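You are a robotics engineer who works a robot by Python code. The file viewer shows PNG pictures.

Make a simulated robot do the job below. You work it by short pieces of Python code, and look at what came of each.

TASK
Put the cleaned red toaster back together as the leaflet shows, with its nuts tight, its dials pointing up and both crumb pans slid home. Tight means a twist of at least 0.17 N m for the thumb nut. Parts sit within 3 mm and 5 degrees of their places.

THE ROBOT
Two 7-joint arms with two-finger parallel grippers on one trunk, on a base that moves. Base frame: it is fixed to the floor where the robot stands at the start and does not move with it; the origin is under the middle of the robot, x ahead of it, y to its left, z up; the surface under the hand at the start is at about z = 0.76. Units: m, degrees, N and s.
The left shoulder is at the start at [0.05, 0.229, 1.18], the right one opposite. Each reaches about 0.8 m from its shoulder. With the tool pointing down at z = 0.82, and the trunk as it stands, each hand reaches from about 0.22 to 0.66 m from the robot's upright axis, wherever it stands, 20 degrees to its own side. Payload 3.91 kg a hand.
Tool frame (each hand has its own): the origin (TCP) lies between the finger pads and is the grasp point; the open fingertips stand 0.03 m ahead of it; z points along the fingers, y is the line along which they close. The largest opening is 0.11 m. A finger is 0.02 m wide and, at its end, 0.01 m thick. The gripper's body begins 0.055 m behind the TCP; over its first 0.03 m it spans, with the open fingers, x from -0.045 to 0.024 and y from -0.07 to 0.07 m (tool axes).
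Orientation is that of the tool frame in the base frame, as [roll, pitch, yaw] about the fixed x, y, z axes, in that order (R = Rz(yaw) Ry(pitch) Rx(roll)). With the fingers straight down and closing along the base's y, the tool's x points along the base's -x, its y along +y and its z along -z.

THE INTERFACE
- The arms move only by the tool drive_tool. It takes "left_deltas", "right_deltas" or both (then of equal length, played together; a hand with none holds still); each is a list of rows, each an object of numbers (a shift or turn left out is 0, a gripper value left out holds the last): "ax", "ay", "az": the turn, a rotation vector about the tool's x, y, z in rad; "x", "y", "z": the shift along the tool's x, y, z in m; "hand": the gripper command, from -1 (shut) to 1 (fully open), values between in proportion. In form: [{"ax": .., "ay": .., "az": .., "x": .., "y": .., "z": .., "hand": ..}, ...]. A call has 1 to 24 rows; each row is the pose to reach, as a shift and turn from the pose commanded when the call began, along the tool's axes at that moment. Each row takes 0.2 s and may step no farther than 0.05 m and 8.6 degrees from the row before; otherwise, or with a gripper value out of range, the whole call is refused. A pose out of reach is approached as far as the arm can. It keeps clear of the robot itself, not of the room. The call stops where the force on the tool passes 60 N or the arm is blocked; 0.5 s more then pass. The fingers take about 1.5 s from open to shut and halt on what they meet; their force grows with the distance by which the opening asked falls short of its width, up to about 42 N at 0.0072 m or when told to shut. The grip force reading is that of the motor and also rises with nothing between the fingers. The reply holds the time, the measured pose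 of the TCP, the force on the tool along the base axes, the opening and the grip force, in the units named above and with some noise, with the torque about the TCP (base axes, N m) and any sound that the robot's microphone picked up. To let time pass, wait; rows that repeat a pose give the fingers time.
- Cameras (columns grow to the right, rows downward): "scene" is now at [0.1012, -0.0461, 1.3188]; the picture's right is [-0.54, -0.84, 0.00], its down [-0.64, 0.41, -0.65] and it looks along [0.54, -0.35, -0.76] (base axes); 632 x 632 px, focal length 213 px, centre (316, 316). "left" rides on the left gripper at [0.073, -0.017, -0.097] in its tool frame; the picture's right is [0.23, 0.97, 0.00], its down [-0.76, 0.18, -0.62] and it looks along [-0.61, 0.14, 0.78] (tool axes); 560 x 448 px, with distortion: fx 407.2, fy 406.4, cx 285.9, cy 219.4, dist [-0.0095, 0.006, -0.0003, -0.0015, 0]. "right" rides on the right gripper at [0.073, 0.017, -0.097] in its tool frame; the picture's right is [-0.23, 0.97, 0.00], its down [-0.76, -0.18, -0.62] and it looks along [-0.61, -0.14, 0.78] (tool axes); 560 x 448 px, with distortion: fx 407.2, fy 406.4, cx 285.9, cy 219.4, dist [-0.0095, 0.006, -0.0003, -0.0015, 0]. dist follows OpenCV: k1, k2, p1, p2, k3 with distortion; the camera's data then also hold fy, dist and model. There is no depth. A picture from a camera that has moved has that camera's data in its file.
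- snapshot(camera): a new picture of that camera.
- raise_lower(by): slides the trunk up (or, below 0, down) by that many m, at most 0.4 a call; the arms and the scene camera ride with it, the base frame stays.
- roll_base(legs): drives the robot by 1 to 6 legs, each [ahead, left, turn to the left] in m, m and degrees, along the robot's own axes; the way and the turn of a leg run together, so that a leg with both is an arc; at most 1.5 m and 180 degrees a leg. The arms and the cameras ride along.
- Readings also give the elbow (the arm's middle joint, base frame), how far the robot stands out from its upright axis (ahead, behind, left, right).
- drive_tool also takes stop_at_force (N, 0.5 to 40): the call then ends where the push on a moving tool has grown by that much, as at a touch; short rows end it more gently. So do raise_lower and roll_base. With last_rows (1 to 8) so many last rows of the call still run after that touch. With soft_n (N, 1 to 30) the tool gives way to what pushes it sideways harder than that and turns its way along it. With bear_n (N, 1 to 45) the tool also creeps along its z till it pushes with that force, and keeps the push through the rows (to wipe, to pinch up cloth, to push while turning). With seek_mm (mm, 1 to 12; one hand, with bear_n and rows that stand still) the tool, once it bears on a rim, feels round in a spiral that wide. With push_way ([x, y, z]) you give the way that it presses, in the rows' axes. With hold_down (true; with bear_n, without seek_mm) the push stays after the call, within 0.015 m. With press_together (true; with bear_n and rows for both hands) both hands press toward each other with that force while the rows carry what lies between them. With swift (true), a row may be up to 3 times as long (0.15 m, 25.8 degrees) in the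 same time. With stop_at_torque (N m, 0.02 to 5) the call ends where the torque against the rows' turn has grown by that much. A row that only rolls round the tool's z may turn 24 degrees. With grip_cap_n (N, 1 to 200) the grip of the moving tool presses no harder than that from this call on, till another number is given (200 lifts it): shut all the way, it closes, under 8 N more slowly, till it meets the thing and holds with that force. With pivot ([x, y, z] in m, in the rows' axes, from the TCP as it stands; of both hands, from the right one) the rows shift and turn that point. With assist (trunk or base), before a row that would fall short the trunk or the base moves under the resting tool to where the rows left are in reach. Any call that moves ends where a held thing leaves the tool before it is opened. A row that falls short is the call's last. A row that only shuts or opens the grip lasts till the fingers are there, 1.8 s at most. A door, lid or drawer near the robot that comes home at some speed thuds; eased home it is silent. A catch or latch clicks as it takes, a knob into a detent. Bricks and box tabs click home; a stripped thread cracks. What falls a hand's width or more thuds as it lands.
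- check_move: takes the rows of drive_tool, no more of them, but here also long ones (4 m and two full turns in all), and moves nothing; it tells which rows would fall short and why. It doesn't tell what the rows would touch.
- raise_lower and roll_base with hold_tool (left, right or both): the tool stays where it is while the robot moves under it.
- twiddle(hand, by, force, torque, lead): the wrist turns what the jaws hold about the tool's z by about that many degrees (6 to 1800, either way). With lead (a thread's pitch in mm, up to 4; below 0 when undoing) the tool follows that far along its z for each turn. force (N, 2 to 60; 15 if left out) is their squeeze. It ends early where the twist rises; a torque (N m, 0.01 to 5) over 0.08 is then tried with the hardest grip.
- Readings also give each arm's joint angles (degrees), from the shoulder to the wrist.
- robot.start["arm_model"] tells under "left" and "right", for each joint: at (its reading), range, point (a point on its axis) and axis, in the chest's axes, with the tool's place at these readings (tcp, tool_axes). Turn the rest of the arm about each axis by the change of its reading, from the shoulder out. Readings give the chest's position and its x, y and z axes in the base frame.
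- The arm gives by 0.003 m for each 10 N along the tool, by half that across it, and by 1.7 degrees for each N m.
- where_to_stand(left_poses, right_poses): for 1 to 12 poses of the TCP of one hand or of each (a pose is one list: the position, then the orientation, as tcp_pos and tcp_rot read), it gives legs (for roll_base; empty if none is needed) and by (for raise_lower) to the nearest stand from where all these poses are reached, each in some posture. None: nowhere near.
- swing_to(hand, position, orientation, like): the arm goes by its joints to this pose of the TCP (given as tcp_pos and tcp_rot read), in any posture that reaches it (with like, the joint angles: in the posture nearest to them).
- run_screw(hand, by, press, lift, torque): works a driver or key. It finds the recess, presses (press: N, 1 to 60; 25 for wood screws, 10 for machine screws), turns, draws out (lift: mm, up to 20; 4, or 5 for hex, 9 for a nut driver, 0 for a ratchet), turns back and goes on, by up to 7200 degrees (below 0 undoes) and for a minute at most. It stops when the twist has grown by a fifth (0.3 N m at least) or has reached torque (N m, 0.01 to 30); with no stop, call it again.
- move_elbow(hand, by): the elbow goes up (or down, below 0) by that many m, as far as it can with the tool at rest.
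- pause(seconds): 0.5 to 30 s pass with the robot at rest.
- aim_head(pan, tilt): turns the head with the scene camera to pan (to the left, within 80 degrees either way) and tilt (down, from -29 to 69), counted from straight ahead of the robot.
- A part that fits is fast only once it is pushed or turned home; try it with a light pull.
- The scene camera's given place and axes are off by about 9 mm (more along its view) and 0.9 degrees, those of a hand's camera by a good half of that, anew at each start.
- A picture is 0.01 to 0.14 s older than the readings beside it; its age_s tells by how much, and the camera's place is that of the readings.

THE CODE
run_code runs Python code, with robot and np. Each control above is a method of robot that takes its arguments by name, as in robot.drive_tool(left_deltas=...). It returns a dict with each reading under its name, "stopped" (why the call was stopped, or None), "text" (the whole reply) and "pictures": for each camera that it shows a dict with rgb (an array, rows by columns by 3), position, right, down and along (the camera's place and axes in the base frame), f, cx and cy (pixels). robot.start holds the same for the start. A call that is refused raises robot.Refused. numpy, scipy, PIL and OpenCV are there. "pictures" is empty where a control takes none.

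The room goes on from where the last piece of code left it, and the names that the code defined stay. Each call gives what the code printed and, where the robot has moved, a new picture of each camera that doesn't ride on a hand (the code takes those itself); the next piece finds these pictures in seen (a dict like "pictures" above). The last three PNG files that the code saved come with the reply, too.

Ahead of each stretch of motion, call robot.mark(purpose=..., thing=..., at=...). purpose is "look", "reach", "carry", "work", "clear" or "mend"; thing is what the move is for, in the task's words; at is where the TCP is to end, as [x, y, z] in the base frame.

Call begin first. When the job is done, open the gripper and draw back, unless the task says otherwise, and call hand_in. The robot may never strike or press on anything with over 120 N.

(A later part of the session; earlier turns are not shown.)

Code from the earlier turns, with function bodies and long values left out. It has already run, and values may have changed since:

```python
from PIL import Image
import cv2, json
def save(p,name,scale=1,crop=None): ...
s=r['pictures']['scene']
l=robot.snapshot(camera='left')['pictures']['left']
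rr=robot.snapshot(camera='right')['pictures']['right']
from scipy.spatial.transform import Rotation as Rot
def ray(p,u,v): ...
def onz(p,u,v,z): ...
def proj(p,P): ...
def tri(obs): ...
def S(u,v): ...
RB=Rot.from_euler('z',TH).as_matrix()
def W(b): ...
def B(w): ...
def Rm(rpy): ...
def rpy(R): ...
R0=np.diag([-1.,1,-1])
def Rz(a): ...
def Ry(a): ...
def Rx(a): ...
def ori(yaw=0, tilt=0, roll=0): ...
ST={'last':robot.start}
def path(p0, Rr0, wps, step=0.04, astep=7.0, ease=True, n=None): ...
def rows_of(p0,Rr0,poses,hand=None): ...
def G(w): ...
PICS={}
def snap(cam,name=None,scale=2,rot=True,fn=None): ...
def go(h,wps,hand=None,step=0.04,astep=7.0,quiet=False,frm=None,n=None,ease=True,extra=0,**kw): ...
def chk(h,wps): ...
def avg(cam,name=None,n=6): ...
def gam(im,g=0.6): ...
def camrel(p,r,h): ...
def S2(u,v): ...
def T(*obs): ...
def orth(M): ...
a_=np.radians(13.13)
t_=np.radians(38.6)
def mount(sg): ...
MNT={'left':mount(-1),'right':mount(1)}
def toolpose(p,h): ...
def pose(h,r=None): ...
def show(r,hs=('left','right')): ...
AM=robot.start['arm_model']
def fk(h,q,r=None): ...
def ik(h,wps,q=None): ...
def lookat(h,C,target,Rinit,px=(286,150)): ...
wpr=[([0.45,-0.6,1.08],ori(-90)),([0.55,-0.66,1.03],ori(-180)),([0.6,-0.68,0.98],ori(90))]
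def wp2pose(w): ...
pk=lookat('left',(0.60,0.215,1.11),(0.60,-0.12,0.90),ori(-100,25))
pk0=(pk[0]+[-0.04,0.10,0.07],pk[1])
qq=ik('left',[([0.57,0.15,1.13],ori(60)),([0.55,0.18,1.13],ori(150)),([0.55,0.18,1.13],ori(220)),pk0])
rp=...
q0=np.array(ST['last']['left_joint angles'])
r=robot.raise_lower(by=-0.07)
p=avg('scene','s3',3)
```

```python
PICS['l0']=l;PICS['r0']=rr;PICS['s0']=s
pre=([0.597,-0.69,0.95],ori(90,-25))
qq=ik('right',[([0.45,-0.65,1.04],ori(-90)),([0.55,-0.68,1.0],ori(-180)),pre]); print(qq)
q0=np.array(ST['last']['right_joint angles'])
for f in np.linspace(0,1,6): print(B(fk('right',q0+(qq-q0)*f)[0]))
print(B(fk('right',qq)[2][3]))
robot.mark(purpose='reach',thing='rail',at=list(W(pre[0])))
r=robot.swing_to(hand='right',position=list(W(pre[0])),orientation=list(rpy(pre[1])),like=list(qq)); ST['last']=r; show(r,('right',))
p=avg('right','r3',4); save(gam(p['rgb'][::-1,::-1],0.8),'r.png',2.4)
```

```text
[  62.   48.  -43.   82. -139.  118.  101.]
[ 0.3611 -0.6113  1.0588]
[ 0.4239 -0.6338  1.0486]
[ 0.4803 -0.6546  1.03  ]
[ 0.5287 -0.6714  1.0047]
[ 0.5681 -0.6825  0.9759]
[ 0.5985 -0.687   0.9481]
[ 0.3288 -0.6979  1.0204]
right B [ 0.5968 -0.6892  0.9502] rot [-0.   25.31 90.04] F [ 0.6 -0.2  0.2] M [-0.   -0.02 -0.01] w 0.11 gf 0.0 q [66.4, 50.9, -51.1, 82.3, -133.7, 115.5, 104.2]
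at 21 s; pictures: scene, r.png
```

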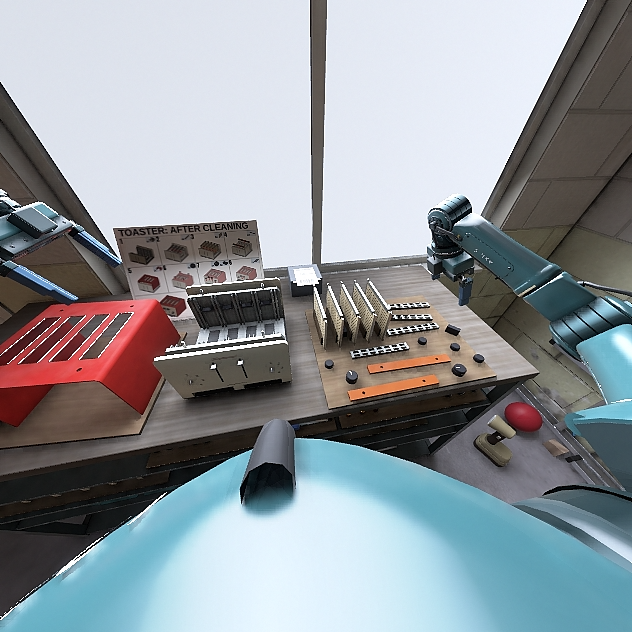

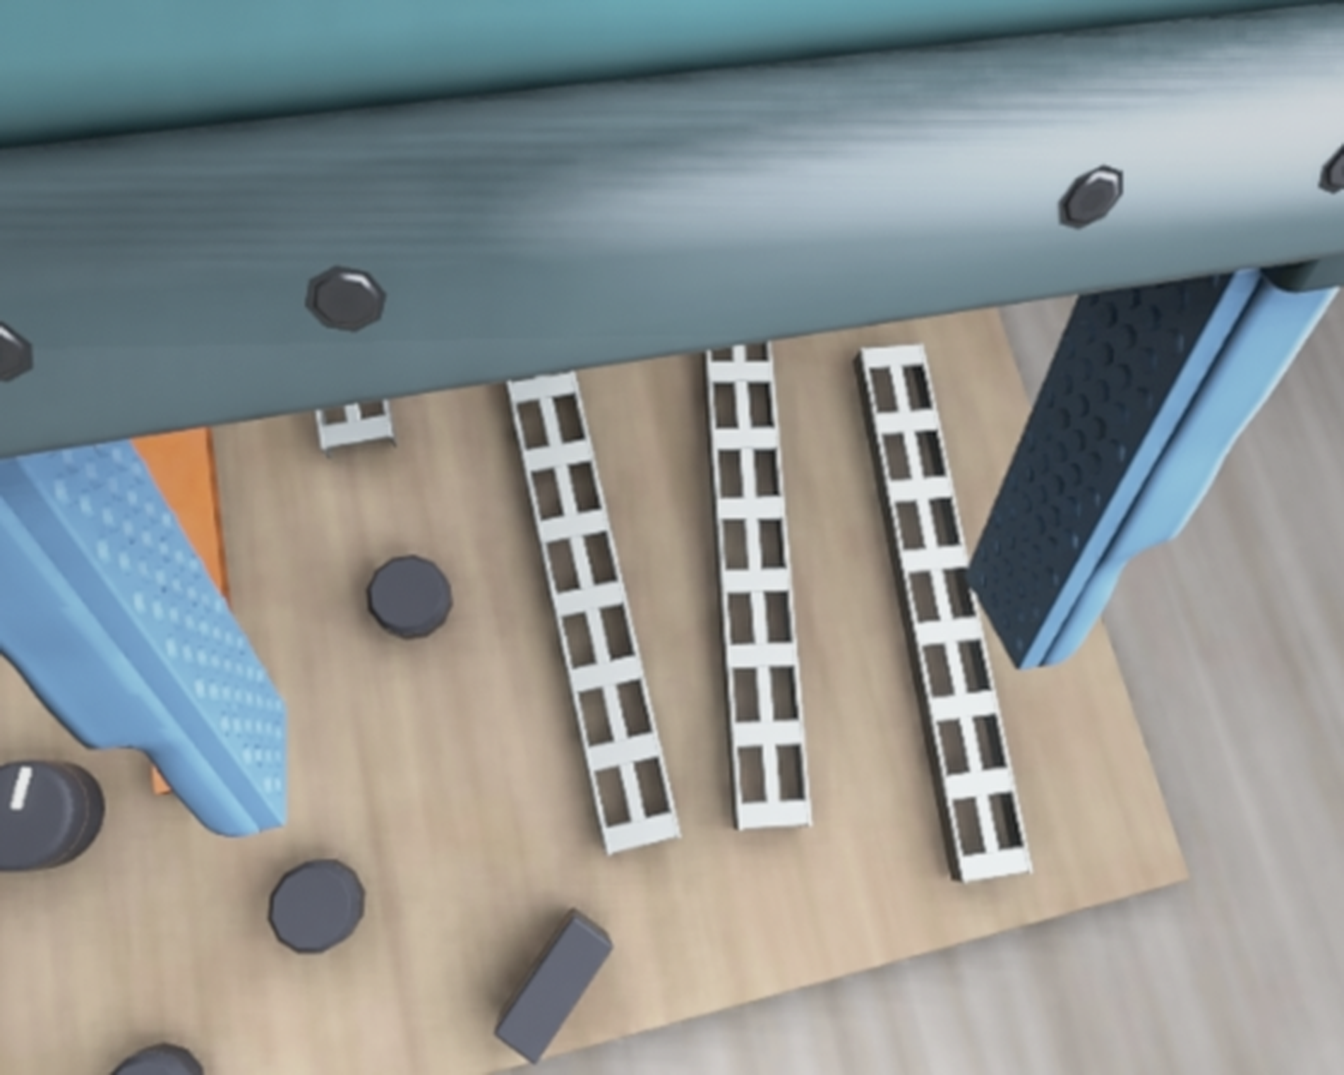

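```python
from PIL import ImageDraw
from scipy.optimize import least_squares
CAL={'left':np.zeros(6),'right':np.zeros(6)}
KK=np.array([[407.2,0,285.9],[0,406.4,219.4],[0,0,1]]); DD=np.array([-0.0095,0.006,-0.0003,-0.0015,0])
def side(n): return 'left' if n[0]=='l' else 'right'
TP={}
def tp(n):
    if n not in TP or TP[n][2] is not PICS[n]:
        t,R=toolpose(PICS[n],side(n)); TP[n]=(RB.T@t,RB.T@R,PICS[n])
    return TP[n][:2]
def camT(h,cal=None):
    c=(cal or CAL)[h]; t,M=MNT[h]; return t+c[:3],Rot.from_rotvec(c[3:]).as_matrix()@M
def cam(n,cal=None):
    t,R=tp(n); tc,M=camT(side(n),cal); return t+R@tc,R@M
def pc(c):
    c=np.atleast_2d(c); x=c[:,0]/c[:,2];y=c[:,1]/c[:,2];r2=x*x+y*y;k1,k2,p1,p2,_=DD
    f=1+k1*r2+k2*r2*r2
    return np.stack([407.2*(x*f+2*p1*x*y+p2*(r2+2*x*x))+285.9,406.4*(y*f+p1*(r2+2*y*y)+2*p2*x*y)+219.4],1)
def P(n,X,cal=None):
    o,C=cam(n,cal); return pc((np.atleast_2d(X)-o)@C)
def PT(h,X,cal=None):
    o,C=camT(h,cal); return pc((np.atleast_2d(X)-o)@C)
def RAY(n,uv):
    o,C=cam(n); x,y=cv2.undistortPoints(np.array([[uv]],float),KK,DD)[0,0]; d=C@[x,y,1]; return o,d/np.linalg.norm(d)
def ON(n,uv,val,ax=2):
    o,d=RAY(n,uv); return o+d*(val-o[ax])/d[ax]
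def TRI(obs):
    A=np.zeros((3,3));b=np.zeros(3)
    for n,uv in obs.items():
        o,d=RAY(n,uv);M=np.eye(3)-np.outer(d,d);A+=M;b+=M@o
    X=np.linalg.solve(A,b); return X,{n:np.round(P(n,X)[0]-uv,1) for n,uv in obs.items()}
def F(U,V,s=2.4): return np.array([560-U/s,448-V/s])
def U2(U,V,s=2): return np.array([U/s,V/s])
def montage(items,fn,half=10,z=10,cols=7,g=0.8):
    S_=2*half*z; im=Image.new('RGB',(cols*S_,int(np.ceil(len(items)/cols))*S_))
    for i,(lab,n,uv) in enumerate(items):
        c=Image.fromarray(gam(PICS[n]['rgb'],g)).transform((S_,S_),Image.EXTENT,(uv[0]-half,uv[1]-half,uv[0]+half,uv[1]+half),Image.BICUBIC)
        d=ImageDraw.Draw(c); m=S_//2
        for a,b in((3,14),(-3,-14)): d.line([m+a,m,m+b,m],fill=(255,0,0)); d.line([m,m+a,m,m+b],fill=(255,0,0))
        d.text((3,3),f'{i} {lab} {n}',fill=(0,255,0)); d.rectangle([0,0,S_,S_],outline=(0,0,0))
        im.paste(c,((i%cols)*S_,(i//cols)*S_))
    im.save(fn)
for h in('left','right'):
    q_=PT(h,[[x,y,0.03] for y in(.055,-.055) for x in(-.01,.01)]); print(h,(np.array([560,448])-q_)*2.4)
OBS={
'r2a':{'r3':F(608,853),'r2':F(786,517),'r1':U2(363,466)},
'r2b':{'r3':F(679,834),'r2':F(772,488),'r1':U2(372,488)},
'r2d':{'r3':F(574,372),'r2':F(447,551),'r1':U2(599,445)},
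'r3a':{'r3':F(738,828),'r2':F(767,463),'r1':U2(383,505)},
'r3b':{'r3':F(811,824),'r2':F(759,435),'r1':U2(389,526)},
'r4a':{'r3':F(962,881),'r2':F(782,381),'r1':U2(378,564)},
'r4b':{'r3':F(1031,871),'r2':F(773,357),'r1':U2(384,582)},
'r4c':{'r3':F(861,349),'r2':F(488,410),'r1':U2(587,544)},
'r4d':{'r3':F(922,344),'r2':F(483,384),'r1':U2(591,563)},
'nut2':{'r3':F(409,596),'r2':F(643,611),'r1':U2(455,401),'l5':F(738,523),'l4':F(689,546)},
'nut3':{'r3':F(314,908),'r2':F(834,645),'r1':U2(319,379),'l5':F(772,498),'l4':F(725,522)},
'nut1':{'r0':U2(321,176),'l1':U2(174,61)},
'h1a':{'r2':F(112,1010),'r1':U2(775,141),'l4':F(834,672)},
'h1b':{'r2':F(547,900),'r1':U2(496,212),'l4':F(811,589),'l5':F(878,571)},
'h2a':{'r2':F(311,813),'r1':U2(664,266),'r0':U2(55,72),'l4':F(758,626)},
'h2b':{'r2':F(689,736),'r1':U2(413,318),'l4':F(753,556),'l5':F(808,535)},
'matFR':{'r2':F(1039,830),'r1':U2(173,256)},
'matFL':{'r1':U2(940,60),'l4':F(871,742)},
'matBR':{'r3':F(1187,877),'r1':U2(394,616)},
'matBL':{'r0':U2(381,485),'l1':U2(263,466)},
'sFR':{'r0':U2(592,360),'l1':U2(490,300),'l5':F(851,587),'l4':F(740,618)},
'sFL':{'l5':F(926,812),'l4':F(757,787)},
'sBL':{'l5':F(316,749),'l4':F(323,742),'l3':F(1116,913,2.8)},
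'sBR':{'l5':F(445,547),'l4':F(422,587)},
}
items=[(k,n,uv) for k,o in OBS.items() for n,uv in o.items()]
montage(items[:37],'a.png',half=10,z=9,cols=8); montage(items[37:],'b.png',half=10,z=9,cols=8)
for k,o in OBS.items(): print(k,*TRI(o))
```

```text
left [[ 345.235   568.6424]
 [ 289.7947  670.5434]
 [1036.3446  702.8296]
 [1037.4942  829.2544]]
right [[ 280.7268  702.4715]
 [ 279.7551  828.6004]
 [ 971.3504  568.6809]
 [1027.1864  670.8203]]
r2a [ 0.5908 -0.7333  0.7722] {'r3': array([-0.6,  1.8]), 'r2': array([-0.2, -0.9]), 'r1': array([-0.7,  0.6])}
r2b [ 0.6116 -0.7329  0.7732] {'r3': array([0. , 0.8]), 'r2': array([-0.8, -0.3]), 'r1': array([0.3, 0.3])}
r2d [ 0.6167 -0.5654  0.7573] {'r3': array([-5.2, 14.9]), 'r2': array([-5.5, -2.3]), 'r1': array([-3.2, -2.2])}
r3a [ 0.6301 -0.7342  0.7722] {'r3': array([-0.9,  2.1]), 'r2': array([ 0.4, -0.7]), 'r1': array([-1.3,  0.3])}
r3b [ 0.6521 -0.7373  0.7721] {'r3': array([-0.8,  2.6]), 'r2': array([-0.3, -0.4]), 'r1': array([-1.,  0.])}
r4a [ 0.6939 -0.7637  0.7696] {'r3': array([-0.7,  2.1]), 'r2': array([ 0.1, -0.7]), 'r1': array([-1. ,  0.4])}
r4b [ 0.7154 -0.7656  0.77  ] {'r3': array([-0.3,  1.8]), 'r2': array([-0.5, -0.5]), 'r1': array([-0.4,  0.3])}
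r4c [ 0.7066 -0.5914  0.7722] {'r3': array([-1. ,  0.7]), 'r2': array([ 0.9, -0.6]), 'r1': array([-1.1, -0. ])}
r4d [ 0.7285 -0.5924  0.7724] {'r3': array([-1.2,  1.6]), 'r2': array([ 0. , -0.6]), 'r1': array([-0.7, -0.1])}
nut2 [ 0.5437 -0.6478  0.7857] {'r3': array([5.8, 3.8]), 'r2': array([-0.7,  1.5]), 'r1': array([-2.5,  2.6]), 'l5': array([ 0.9, -0.7]), 'l4': array([-0.4, -1.2])}
nut3 [ 0.5061 -0.7281  0.7863] {'r3': array([7.2, 2.7]), 'r2': array([-1. ,  2.2]), 'r1': array([-2. ,  2.7]), 'l5': array([ 0.2, -0.7]), 'l4': array([ 0.2, -1.2])}
nut1 [ 0.4952 -0.3426  0.8256] {'r0': array([-1.4,  2.1]), 'l1': array([ 1.9, -2.6])}
h1a [ 0.4171 -0.4213  0.779 ] {'r2': array([ 1.6, -2.1]), 'r1': array([-0.7, -0.4]), 'l4': array([1. , 0.3])}
h1b [ 0.4206 -0.5807  0.7816] {'r2': array([ 1.3, -1.2]), 'r1': array([-1. , -0.3]), 'l4': array([ 0.1, -0.3]), 'l5': array([0.5, 0.6])}
h2a [ 0.4784 -0.4913  0.7782] {'r2': array([ 2.2, -1.4]), 'r1': array([0.2, 0.1]), 'r0': array([-3.8, -0.7]), 'l4': array([ 0.7, -0.7])}
h2b [ 0.4758 -0.6509  0.7823] {'r2': array([ 1. , -0.8]), 'r1': array([-0.9,  0.2]), 'l4': array([-0.1, -0.4]), 'l5': array([0.3, 0.5])}
matFR [ 0.4137 -0.792   0.7527] {'r2': array([0.1, 0.2]), 'r1': array([-0.1, -0.1])}
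matFL [ 0.3968 -0.3311  0.7705] {'r1': array([ 0.4, -1.3]), 'l4': array([0.7, 0.3])}
matBR [ 0.7721 -0.7813  0.7567] {'r3': array([-0.6,  1.2]), 'r1': array([-0.5, -0.2])}
matBL [ 0.6911 -0.3066  0.838 ] {'r0': array([-0.2,  2.4]), 'l1': array([ 0.4, -2.8])}
sFR [ 0.5159 -0.2033  0.9273] {'r0': array([-2.5,  0.8]), 'l1': array([ 4.3, -1.8]), 'l5': array([1.9, 0.3]), 'l4': array([-1.1,  0.3])}
sFL [ 0.5159 -0.0241  0.9368] {'l5': array([-0.1,  0.8]), 'l4': array([ 0.1, -0.5])}
sBL [ 0.7064 -0.0462  0.9209] {'l5': array([0.5, 0.7]), 'l4': array([-0.7, -0.9]), 'l3': array([-0.1,  0.8])}
sBR [ 0.6982 -0.177   0.9392] {'l5': array([0.5, 0.2]), 'l4': array([-0.4, -0.2])}
at 21 s; pictures: a.png, b.png
```

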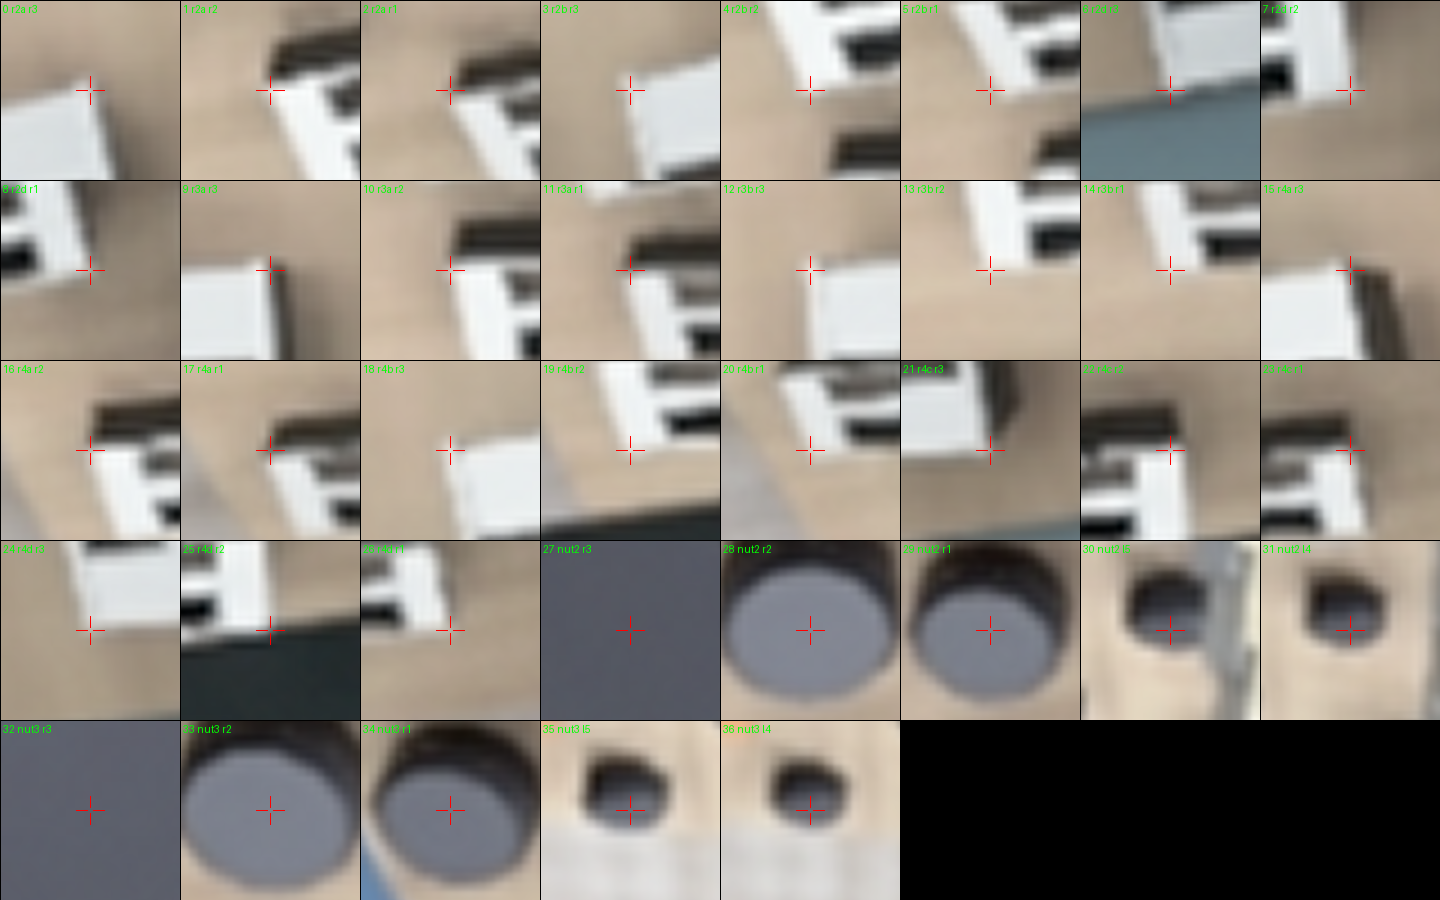

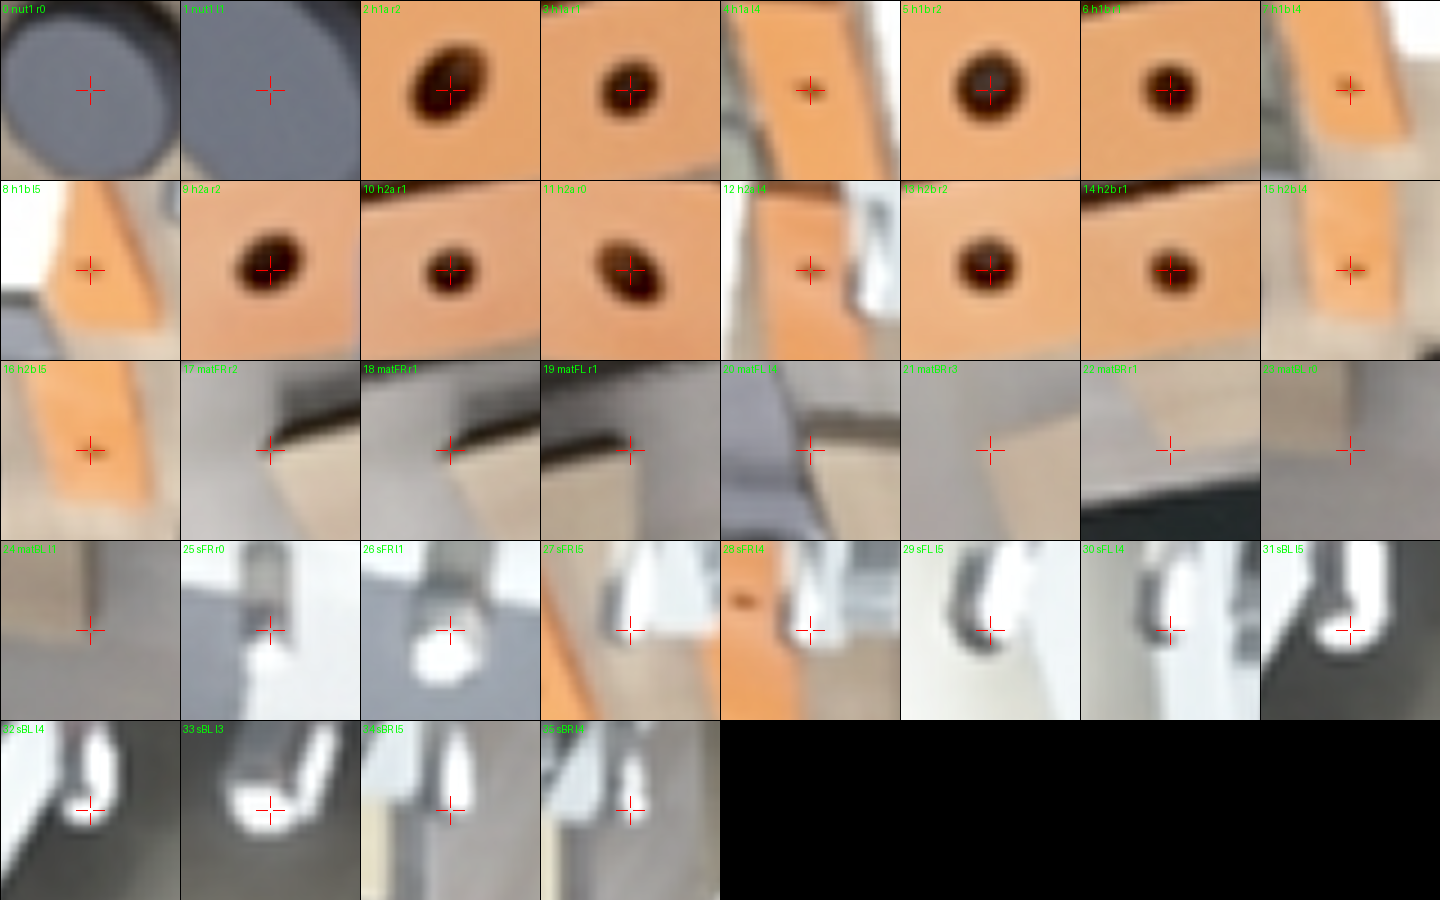

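```python
cor={0:(-.2,-1.2),1:(-.2,-.7),2:(0,.3),3:(-.8,-1.5),4:(-.8,.7),5:(1.4,.9),7:(.5,.7),8:(.2,-.2),9:(-.1,-1.1),10:(0,-.8),11:(-.5,0),12:(-.3,-.9),13:(-1,0),14:(-.5,.3),15:(-.4,-.9),16:(0,-.8),17:(0,.3),18:(-.8,-1),19:(-.9,0),20:(.7,.2),21:(0,.7),22:(1.6,-.2),23:(.8,0),24:(-.2,.1),26:(-.2,-.5),28:(-.3,.3),29:(-.2,1.7),33:(-.4,.8),34:(.2,1.9),30:(0,.2),31:(-.3,.2),35:(-.3,.3),36:(0,.2)}
cor.update({37+k:v for k,v in {0:(-.2,.8),2:(-.2,-.4),9:(0,-.8),11:(0,.3),13:(-.2,-.3),14:(.4,.2),17:(-.2,.7),18:(-.3,1.2),19:(1.1,0),20:(-.2,-1),21:(-1.4,-1),22:(-.4,0),23:(-.2,-2),24:(-.7,1.7),25:(-.4,3.2),26:(-1,3),27:(-.5,.8),28:(-.8,.8),29:(-1,1.1),30:(-.8,.7),31:(-.5,.3),32:(-.5,0),33:(-.8,-.2),34:(.3,-.3),35:(0,.5)}.items()})
for i,c in cor.items():
    k,n,uv=items[i]; OBS[k][n]=uv+c
del OBS['r2d']['r3']; del OBS['r4d']['r2']
FING={'right':[((-1,1),F(286,705)),((1,1),F(286,826)),((-1,-1),F(968,578)),((1,-1),F(1020,668))],
      'left':[((-1,1),F(333,570)),((1,1),F(275,668)),((-1,-1),F(1092,713)),((1,-1),F(1098,850))]}
NEW={'d1b':{'l5':F(498,774),'l4':F(466,765),'l1':U2(440,431),'r0':U2(531,447)},
'd1c':{'l5':F(486,808),'l4':F(458,793),'l1':U2(491,439),'r0':U2(573,452)},
'd2b':{'l5':F(476,843),'l4':F(444,819),'l1':U2(533,447),'r0':U2(608,455)},
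'd2c':{'l5':F(462,886),'l4':F(435,852),'l1':U2(583,455),'r0':U2(650,460)},
'd3b':{'l5':F(447,928),'l4':F(424,882),'l1':U2(621,462),'r0':U2(683,464)},
'd3c':{'l5':F(429,981),'l4':F(410,921),'l1':U2(670,470),'r0':U2(724,469)},
'd4b':{'l5':F(409,1036),'l4':F(394,958),'l1':U2(709,478),'r0':U2(757,473)},
'd1f':{'l5':F(764,800),'l4':F(682,785)},'d3f':{'l5':F(782,1017),'l4':F(677,948)},
'wBL':{'l5':F(258,874),'l4':F(280,838),'l3':F(927,953,2.8)},
}
it2=[(k,n,uv) for k,o in NEW.items() for n,uv in o.items()]
it3=[(str(a),{'right':'r3','left':'l5'}[h],uv) for h in FING for a,uv in FING[h]]
montage(it2+it3,'a.png',half=10,z=9,cols=8)
```

```text
at 21 s; pictures: a.png
```

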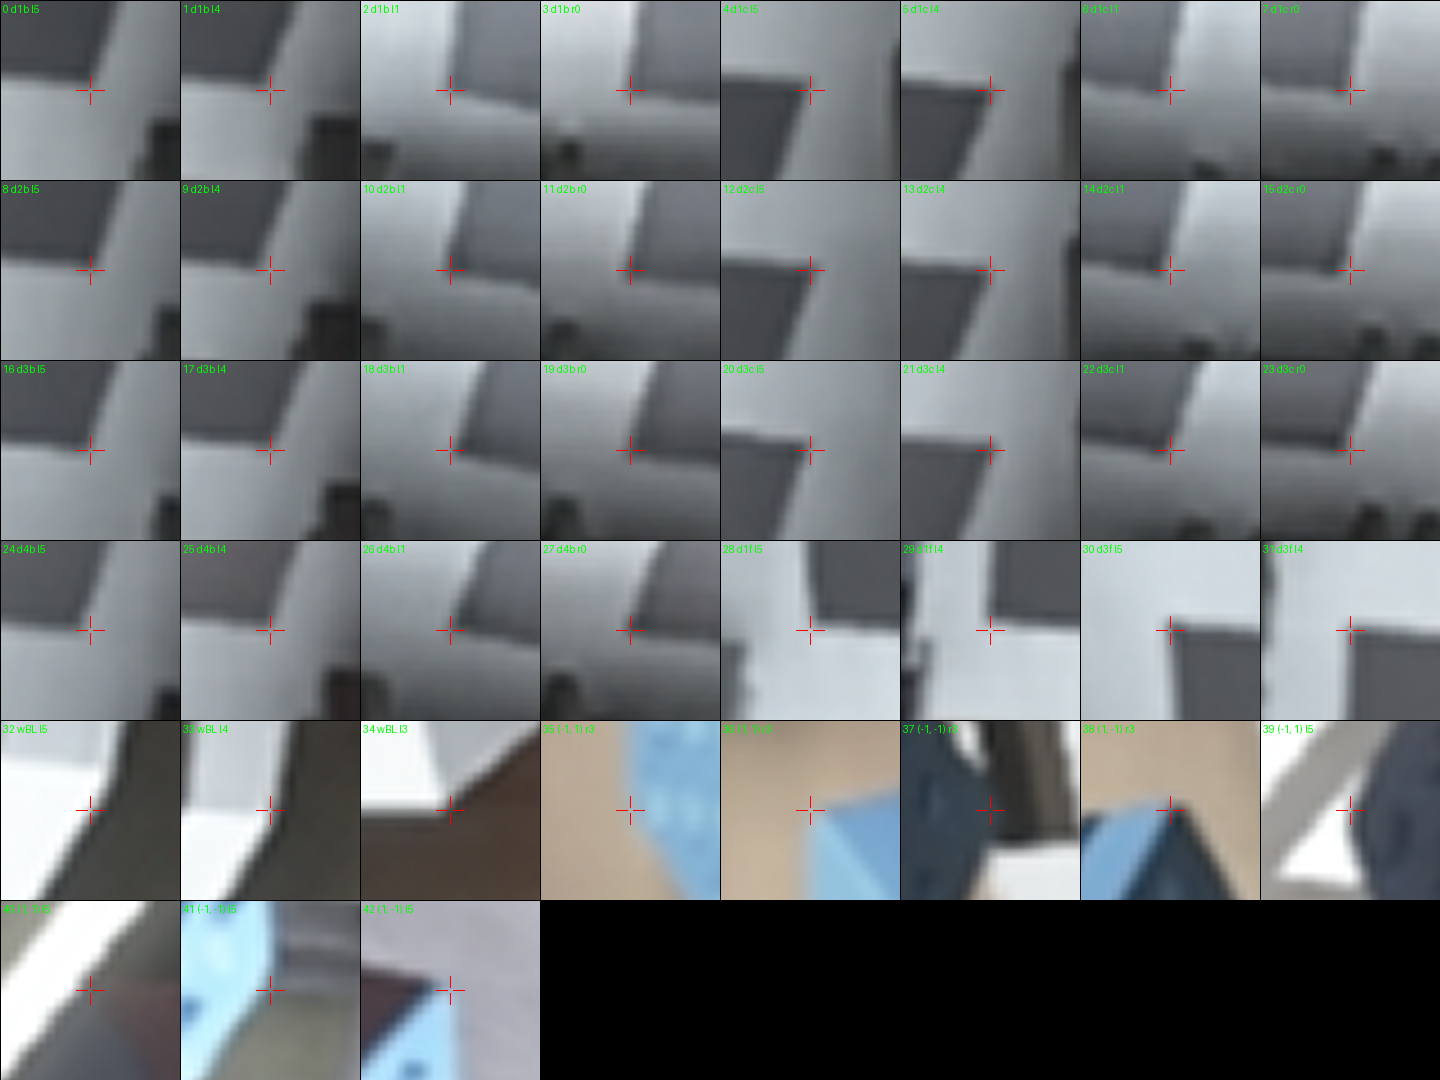

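```python
cor={0:(.4,-.8),1:(-.1,-.8),2:(0,.2),3:(-.2,.6),4:(0,-1.1),5:(.6,-.3),6:(-.5,.6),7:(-.3,.6),8:(.6,-.4),9:(-1.4,0),10:(-1,.2),11:(-.9,1),12:(1.1,-.6),13:(.3,-.3),14:(-.5,1),15:(-.9,.7),16:(-.4,.4),17:(0,-.3),18:(.2,.7),19:(-.3,.8),20:(-.2,-.8),21:(.8,-.8),22:(-.4,.8),23:(-.7,.6),24:(-1,-.3),25:(0,-.2),26:(-.2,.3),27:(-.3,.5),28:(.9,-.7),29:(.3,-.7),30:(-.2,-.7),31:(0,-.2),32:(1.9,-4),33:(.8,.3),34:(-.3,0)}
for i,c in cor.items():
    k,n,uv=it2[i]; NEW[k][n]=uv+c
OBS.update(NEW)
fc={'right':[(-.3,0),(.2,.3),(.5,.5),(.8,-.8)],'left':[(-.3,1.5),(0,0),(.5,-1.3),(0,-.7)]}
FING={h:[(a,uv+c) for (a,uv),c in zip(FING[h],fc[h])] for h in FING}
FG=np.array([0.01,0.055,0.03,0.0])
PTS={}
def BA(wf=1.0,verbose=True):
    global CAL,FG
    keys=[k for k in OBS if len(OBS[k])>1]
    x0=np.r_[CAL['left'],CAL['right'],FG,np.concatenate([TRI(OBS[k])[0] for k in keys])]
    by={}
    for i,k in enumerate(keys):
        for n,uv in OBS[k].items(): by.setdefault(n,[]).append((i,uv))
    def res(x):
        cal={'left':x[:6],'right':x[6:12]}; fg=x[12:16]; X=x[16:].reshape(-1,3); out=[]
        for n,L in by.items():
            out.append((P(n,X[[i for i,_ in L]],cal)-np.array([uv for _,uv in L])).ravel()/0.5)
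        for h in FING:
            out.append((PT(h,[[a[0]*fg[0]+fg[3],a[1]*fg[1],fg[2]] for a,_ in FING[h]],cal)-np.array([uv for _,uv in FING[h]])).ravel()/0.6*wf)
            out.append(cal[h][:3]/0.004); out.append(cal[h][3:]/0.008)
        out.append((fg-[0.01,0.055,0.03,0])/[0.001,0.001,0.002,0.0003])
        return np.concatenate(out)
    so=least_squares(res,x0,loss='soft_l1',f_scale=1.5,x_scale=0.001)
    x=so.x; CAL={'left':x[:6],'right':x[6:12]}; FG=x[12:16]
    sd=np.sqrt(np.diag(np.linalg.inv(so.jac.T@so.jac)))
    for h,o in(('left',0),('right',6)): print(h,CAL[h][:3]*1e3,np.degrees(CAL[h][3:]),'sd',sd[o:o+3]*1e3,np.degrees(sd[o+3:o+6]))
    print('FG',FG,'rms',np.sqrt(np.mean(so.fun**2))*0.5)
    for i,k in enumerate(keys):
        PTS[k]=x[16+3*i:19+3*i]
        if verbose: print(k,PTS[k],{n:tuple(np.round(P(n,PTS[k])[0]-uv,1).tolist()) for n,uv in OBS[k].items()})
    for h in FING: print(h,np.round(PT(h,[[a[0]*FG[0]+FG[3],a[1]*FG[1],FG[2]] for a,_ in FING[h]])-np.array([uv for _,uv in FING[h]]),1).tolist())
BA()
```

```text
left [-6.7228  4.1086 11.4186] [ 0.0593  0.3391 -0.1061] sd [0.5217 0.1787 0.959 ] [0.0452 0.0514 0.0573]
right [ 1.9853  1.1069 -0.7773] [ 0.2904 -0.1945  0.1613] sd [0.5624 0.2746 0.96  ] [0.0579 0.0593 0.0541]
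FG [0.0095 0.0552 0.0318 0.0003] rms 0.37727253204171424
r2a [ 0.5908 -0.7356  0.7734] {'r3': (-0.0, 0.1), 'r2': (-0.1, -0.1), 'r1': (-0.2, 0.0)}
r2b [ 0.6124 -0.7349  0.7756] {'r3': (-0.0, 0.1), 'r2': (0.2, 0.0), 'r1': (-0.4, -0.1)}
r2d [ 0.6102 -0.5615  0.7735] {'r2': (-0.0, -0.2), 'r1': (0.0, 0.2)}
r3a [ 0.6298 -0.7367  0.7739] {'r3': (-0.1, 0.1), 'r2': (0.2, -0.0), 'r1': (-0.6, -0.1)}
r3b [ 0.6515 -0.74    0.7751] {'r3': (-0.1, 0.1), 'r2': (0.2, 0.0), 'r1': (-0.5, -0.2)}
r4a [ 0.6937 -0.766   0.7717] {'r3': (-0.1, 0.1), 'r2': (0.1, 0.1), 'r1': (-0.5, -0.2)}
r4b [ 0.7156 -0.768   0.7725] {'r3': (-0.0, -0.0), 'r2': (0.5, -0.2), 'r1': (-0.5, 0.1)}
r4c [ 0.7065 -0.5918  0.7749] {'r3': (-0.0, -0.1), 'r2': (0.6, -0.0), 'r1': (-0.5, -0.0)}
r4d [ 0.7282 -0.5939  0.7747] {'r3': (0.1, -0.1), 'r1': (0.2, 0.2)}
nut2 [ 0.547  -0.6499  0.7796] {'r3': (-0.1, 0.3), 'r2': (-0.1, 0.2), 'r1': (-0.6, -0.4), 'l5': (0.5, 0.1), 'l4': (-0.3, -0.2)}
nut3 [ 0.5091 -0.7316  0.7798] {'r3': (-0.1, 0.1), 'r2': (0.0, 0.4), 'r1': (-0.2, -0.6), 'l5': (-0.1, 0.2), 'l4': (-0.3, -0.1)}
nut1 [ 0.5168 -0.357   0.7712] {'r0': (0.3, -0.4), 'l1': (-0.2, 0.3)}
h1a [ 0.4201 -0.4211  0.773 ] {'r2': (-0.0, -0.0), 'r1': (0.1, -0.0), 'l4': (0.0, 0.0)}
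h1b [ 0.4244 -0.5832  0.773 ] {'r2': (-0.1, 0.2), 'r1': (0.2, -0.2), 'l4': (-0.2, -0.4), 'l5': (-0.0, 0.3)}
h2a [ 0.4809 -0.4934  0.7733] {'r2': (-0.1, -0.2), 'r1': (-0.0, -0.1), 'r0': (0.1, 0.3), 'l4': (-0.1, 0.4)}
h2b [ 0.4805 -0.6551  0.7732] {'r2': (0.1, -0.1), 'r1': (-0.1, -0.4), 'l4': (0.2, 0.0), 'l5': (0.6, 0.7)}
matFR [ 0.41   -0.7887  0.7654] {'r2': (0.2, 0.3), 'r1': (-0.2, -0.4)}
matFL [ 0.4004 -0.3297  0.7646] {'r1': (-0.0, 0.0), 'l4': (-0.1, -0.0)}
matBR [ 0.7712 -0.783   0.7616] {'r3': (0.1, -0.1), 'r1': (0.4, 0.2)}
matBL [ 0.7689 -0.3243  0.7528] {'r0': (-0.1, 1.7), 'l1': (0.1, -0.9)}
sFR [ 0.52   -0.202   0.9247] {'r0': (-0.1, -0.2), 'l1': (0.3, -0.1), 'l5': (1.2, 0.2), 'l4': (-0.3, 0.3)}
sFL [ 0.5179 -0.0357  0.9288] {'l5': (-0.0, 0.1), 'l4': (0.0, -0.1)}
sBL [ 0.6999 -0.0357  0.9281] {'l5': (0.7, 0.3), 'l4': (-0.9, -0.2), 'l3': (0.0, -0.1)}
sBR [ 0.7032 -0.1951  0.9265] {'l5': (0.4, 0.1), 'l4': (-0.5, -0.2)}
d1b [ 0.6813 -0.214   0.7916] {'l5': (0.6, 0.1), 'l4': (-0.5, 0.0), 'l1': (-0.3, -0.1), 'r0': (0.4, -0.0)}
d1c [ 0.6806 -0.185   0.7922] {'l5': (0.5, 0.2), 'l4': (-0.4, -0.1), 'l1': (-0.1, -0.2), 'r0': (0.3, -0.1)}
d2b [ 0.6805 -0.1609  0.7918] {'l5': (0.4, 0.4), 'l4': (-0.1, -0.2), 'l1': (-0.1, -0.3), 'r0': (0.3, -0.1)}
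d2c [ 0.6802 -0.1308  0.7924] {'l5': (0.3, 0.1), 'l4': (-0.2, -0.1), 'l1': (-0.2, -0.5), 'r0': (0.4, 0.4)}
d3b [ 0.6793 -0.1068  0.7927] {'l5': (0.6, 0.1), 'l4': (-0.3, 0.2), 'l1': (0.1, -0.4), 'r0': (0.1, 0.0)}
d3c [ 0.6792 -0.0774  0.7925] {'l5': (0.7, 0.0), 'l4': (-0.5, 0.2), 'l1': (0.0, -0.4), 'r0': (0.2, 0.0)}
d4b [ 0.679  -0.0528  0.7926] {'l5': (0.6, 0.4), 'l4': (-0.5, -0.3), 'l1': (0.1, -0.4), 'r0': (0.1, 0.1)}
d1f [ 0.5439 -0.2058  0.7991] {'l5': (-0.0, 0.2), 'l4': (0.0, -0.2)}
d3f [ 0.5416 -0.0724  0.7995] {'l5': (0.0, -0.1), 'l4': (-0.1, 0.1)}
wBL [0.7047 0.002  0.9092] {'l5': (1.9, -0.1), 'l4': (-1.4, 0.6), 'l3': (0.0, -0.4)}
right [[0.2, -0.9], [-0.2, 0.2], [0.2, 0.7], [-0.1, -0.2]]
left [[-0.1, -0.0], [-0.2, -1.8], [-0.6, 0.3], [-0.1, 0.9]]
at 21 s; pictures: none, as the robot has not moved
```

```python
VW={}
def view(n,fn,crop=None,s=2.4,g=0.75,flip=True,pts=None,lines=None):
    im=gam(PICS[n]['rgb'],g)
    if flip: im=im[::-1,::-1]
    crop=crop or (0,0,560,448)
    I=Image.fromarray(np.ascontiguousarray(im)).crop(crop); I=I.resize((int(I.width*s),int(I.height*s)),Image.BICUBIC)
    def D(uv):
        uv=np.atleast_2d(uv); return ((np.array([560,448])-uv if flip else uv)-crop[:2])*s
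    d=ImageDraw.Draw(I)
    if pts is not None:
        for u,v in D(P(n,pts)): d.ellipse([u-2,v-2,u+2,v+2],fill=(255,0,0))
    if lines is not None:
        for L in lines:
            L=np.array(L,float); LL=np.concatenate([np.linspace(L[i],L[i+1],6) for i in range(len(L)-1)])
            d.line([tuple(x) for x in D(P(n,LL))],fill=(255,0,0),width=1)
    I.save(fn)
    def inv(U,V):
        uv=np.array([U/s+crop[0],V/s+crop[1]]); return np.array([560,448])-uv if flip else uv
    VW[fn[0]]=inv; return inv
A=view('l3','a.png',(300,310,560,448),6,0.55)
Bv=view('l5','b.png',(95,220,225,448),6,0.55)
C=view('l1','c.png',(135,100,395,240),6,0.5)
```

```text
at 21 s; pictures: a.png, b.png, c.png
```

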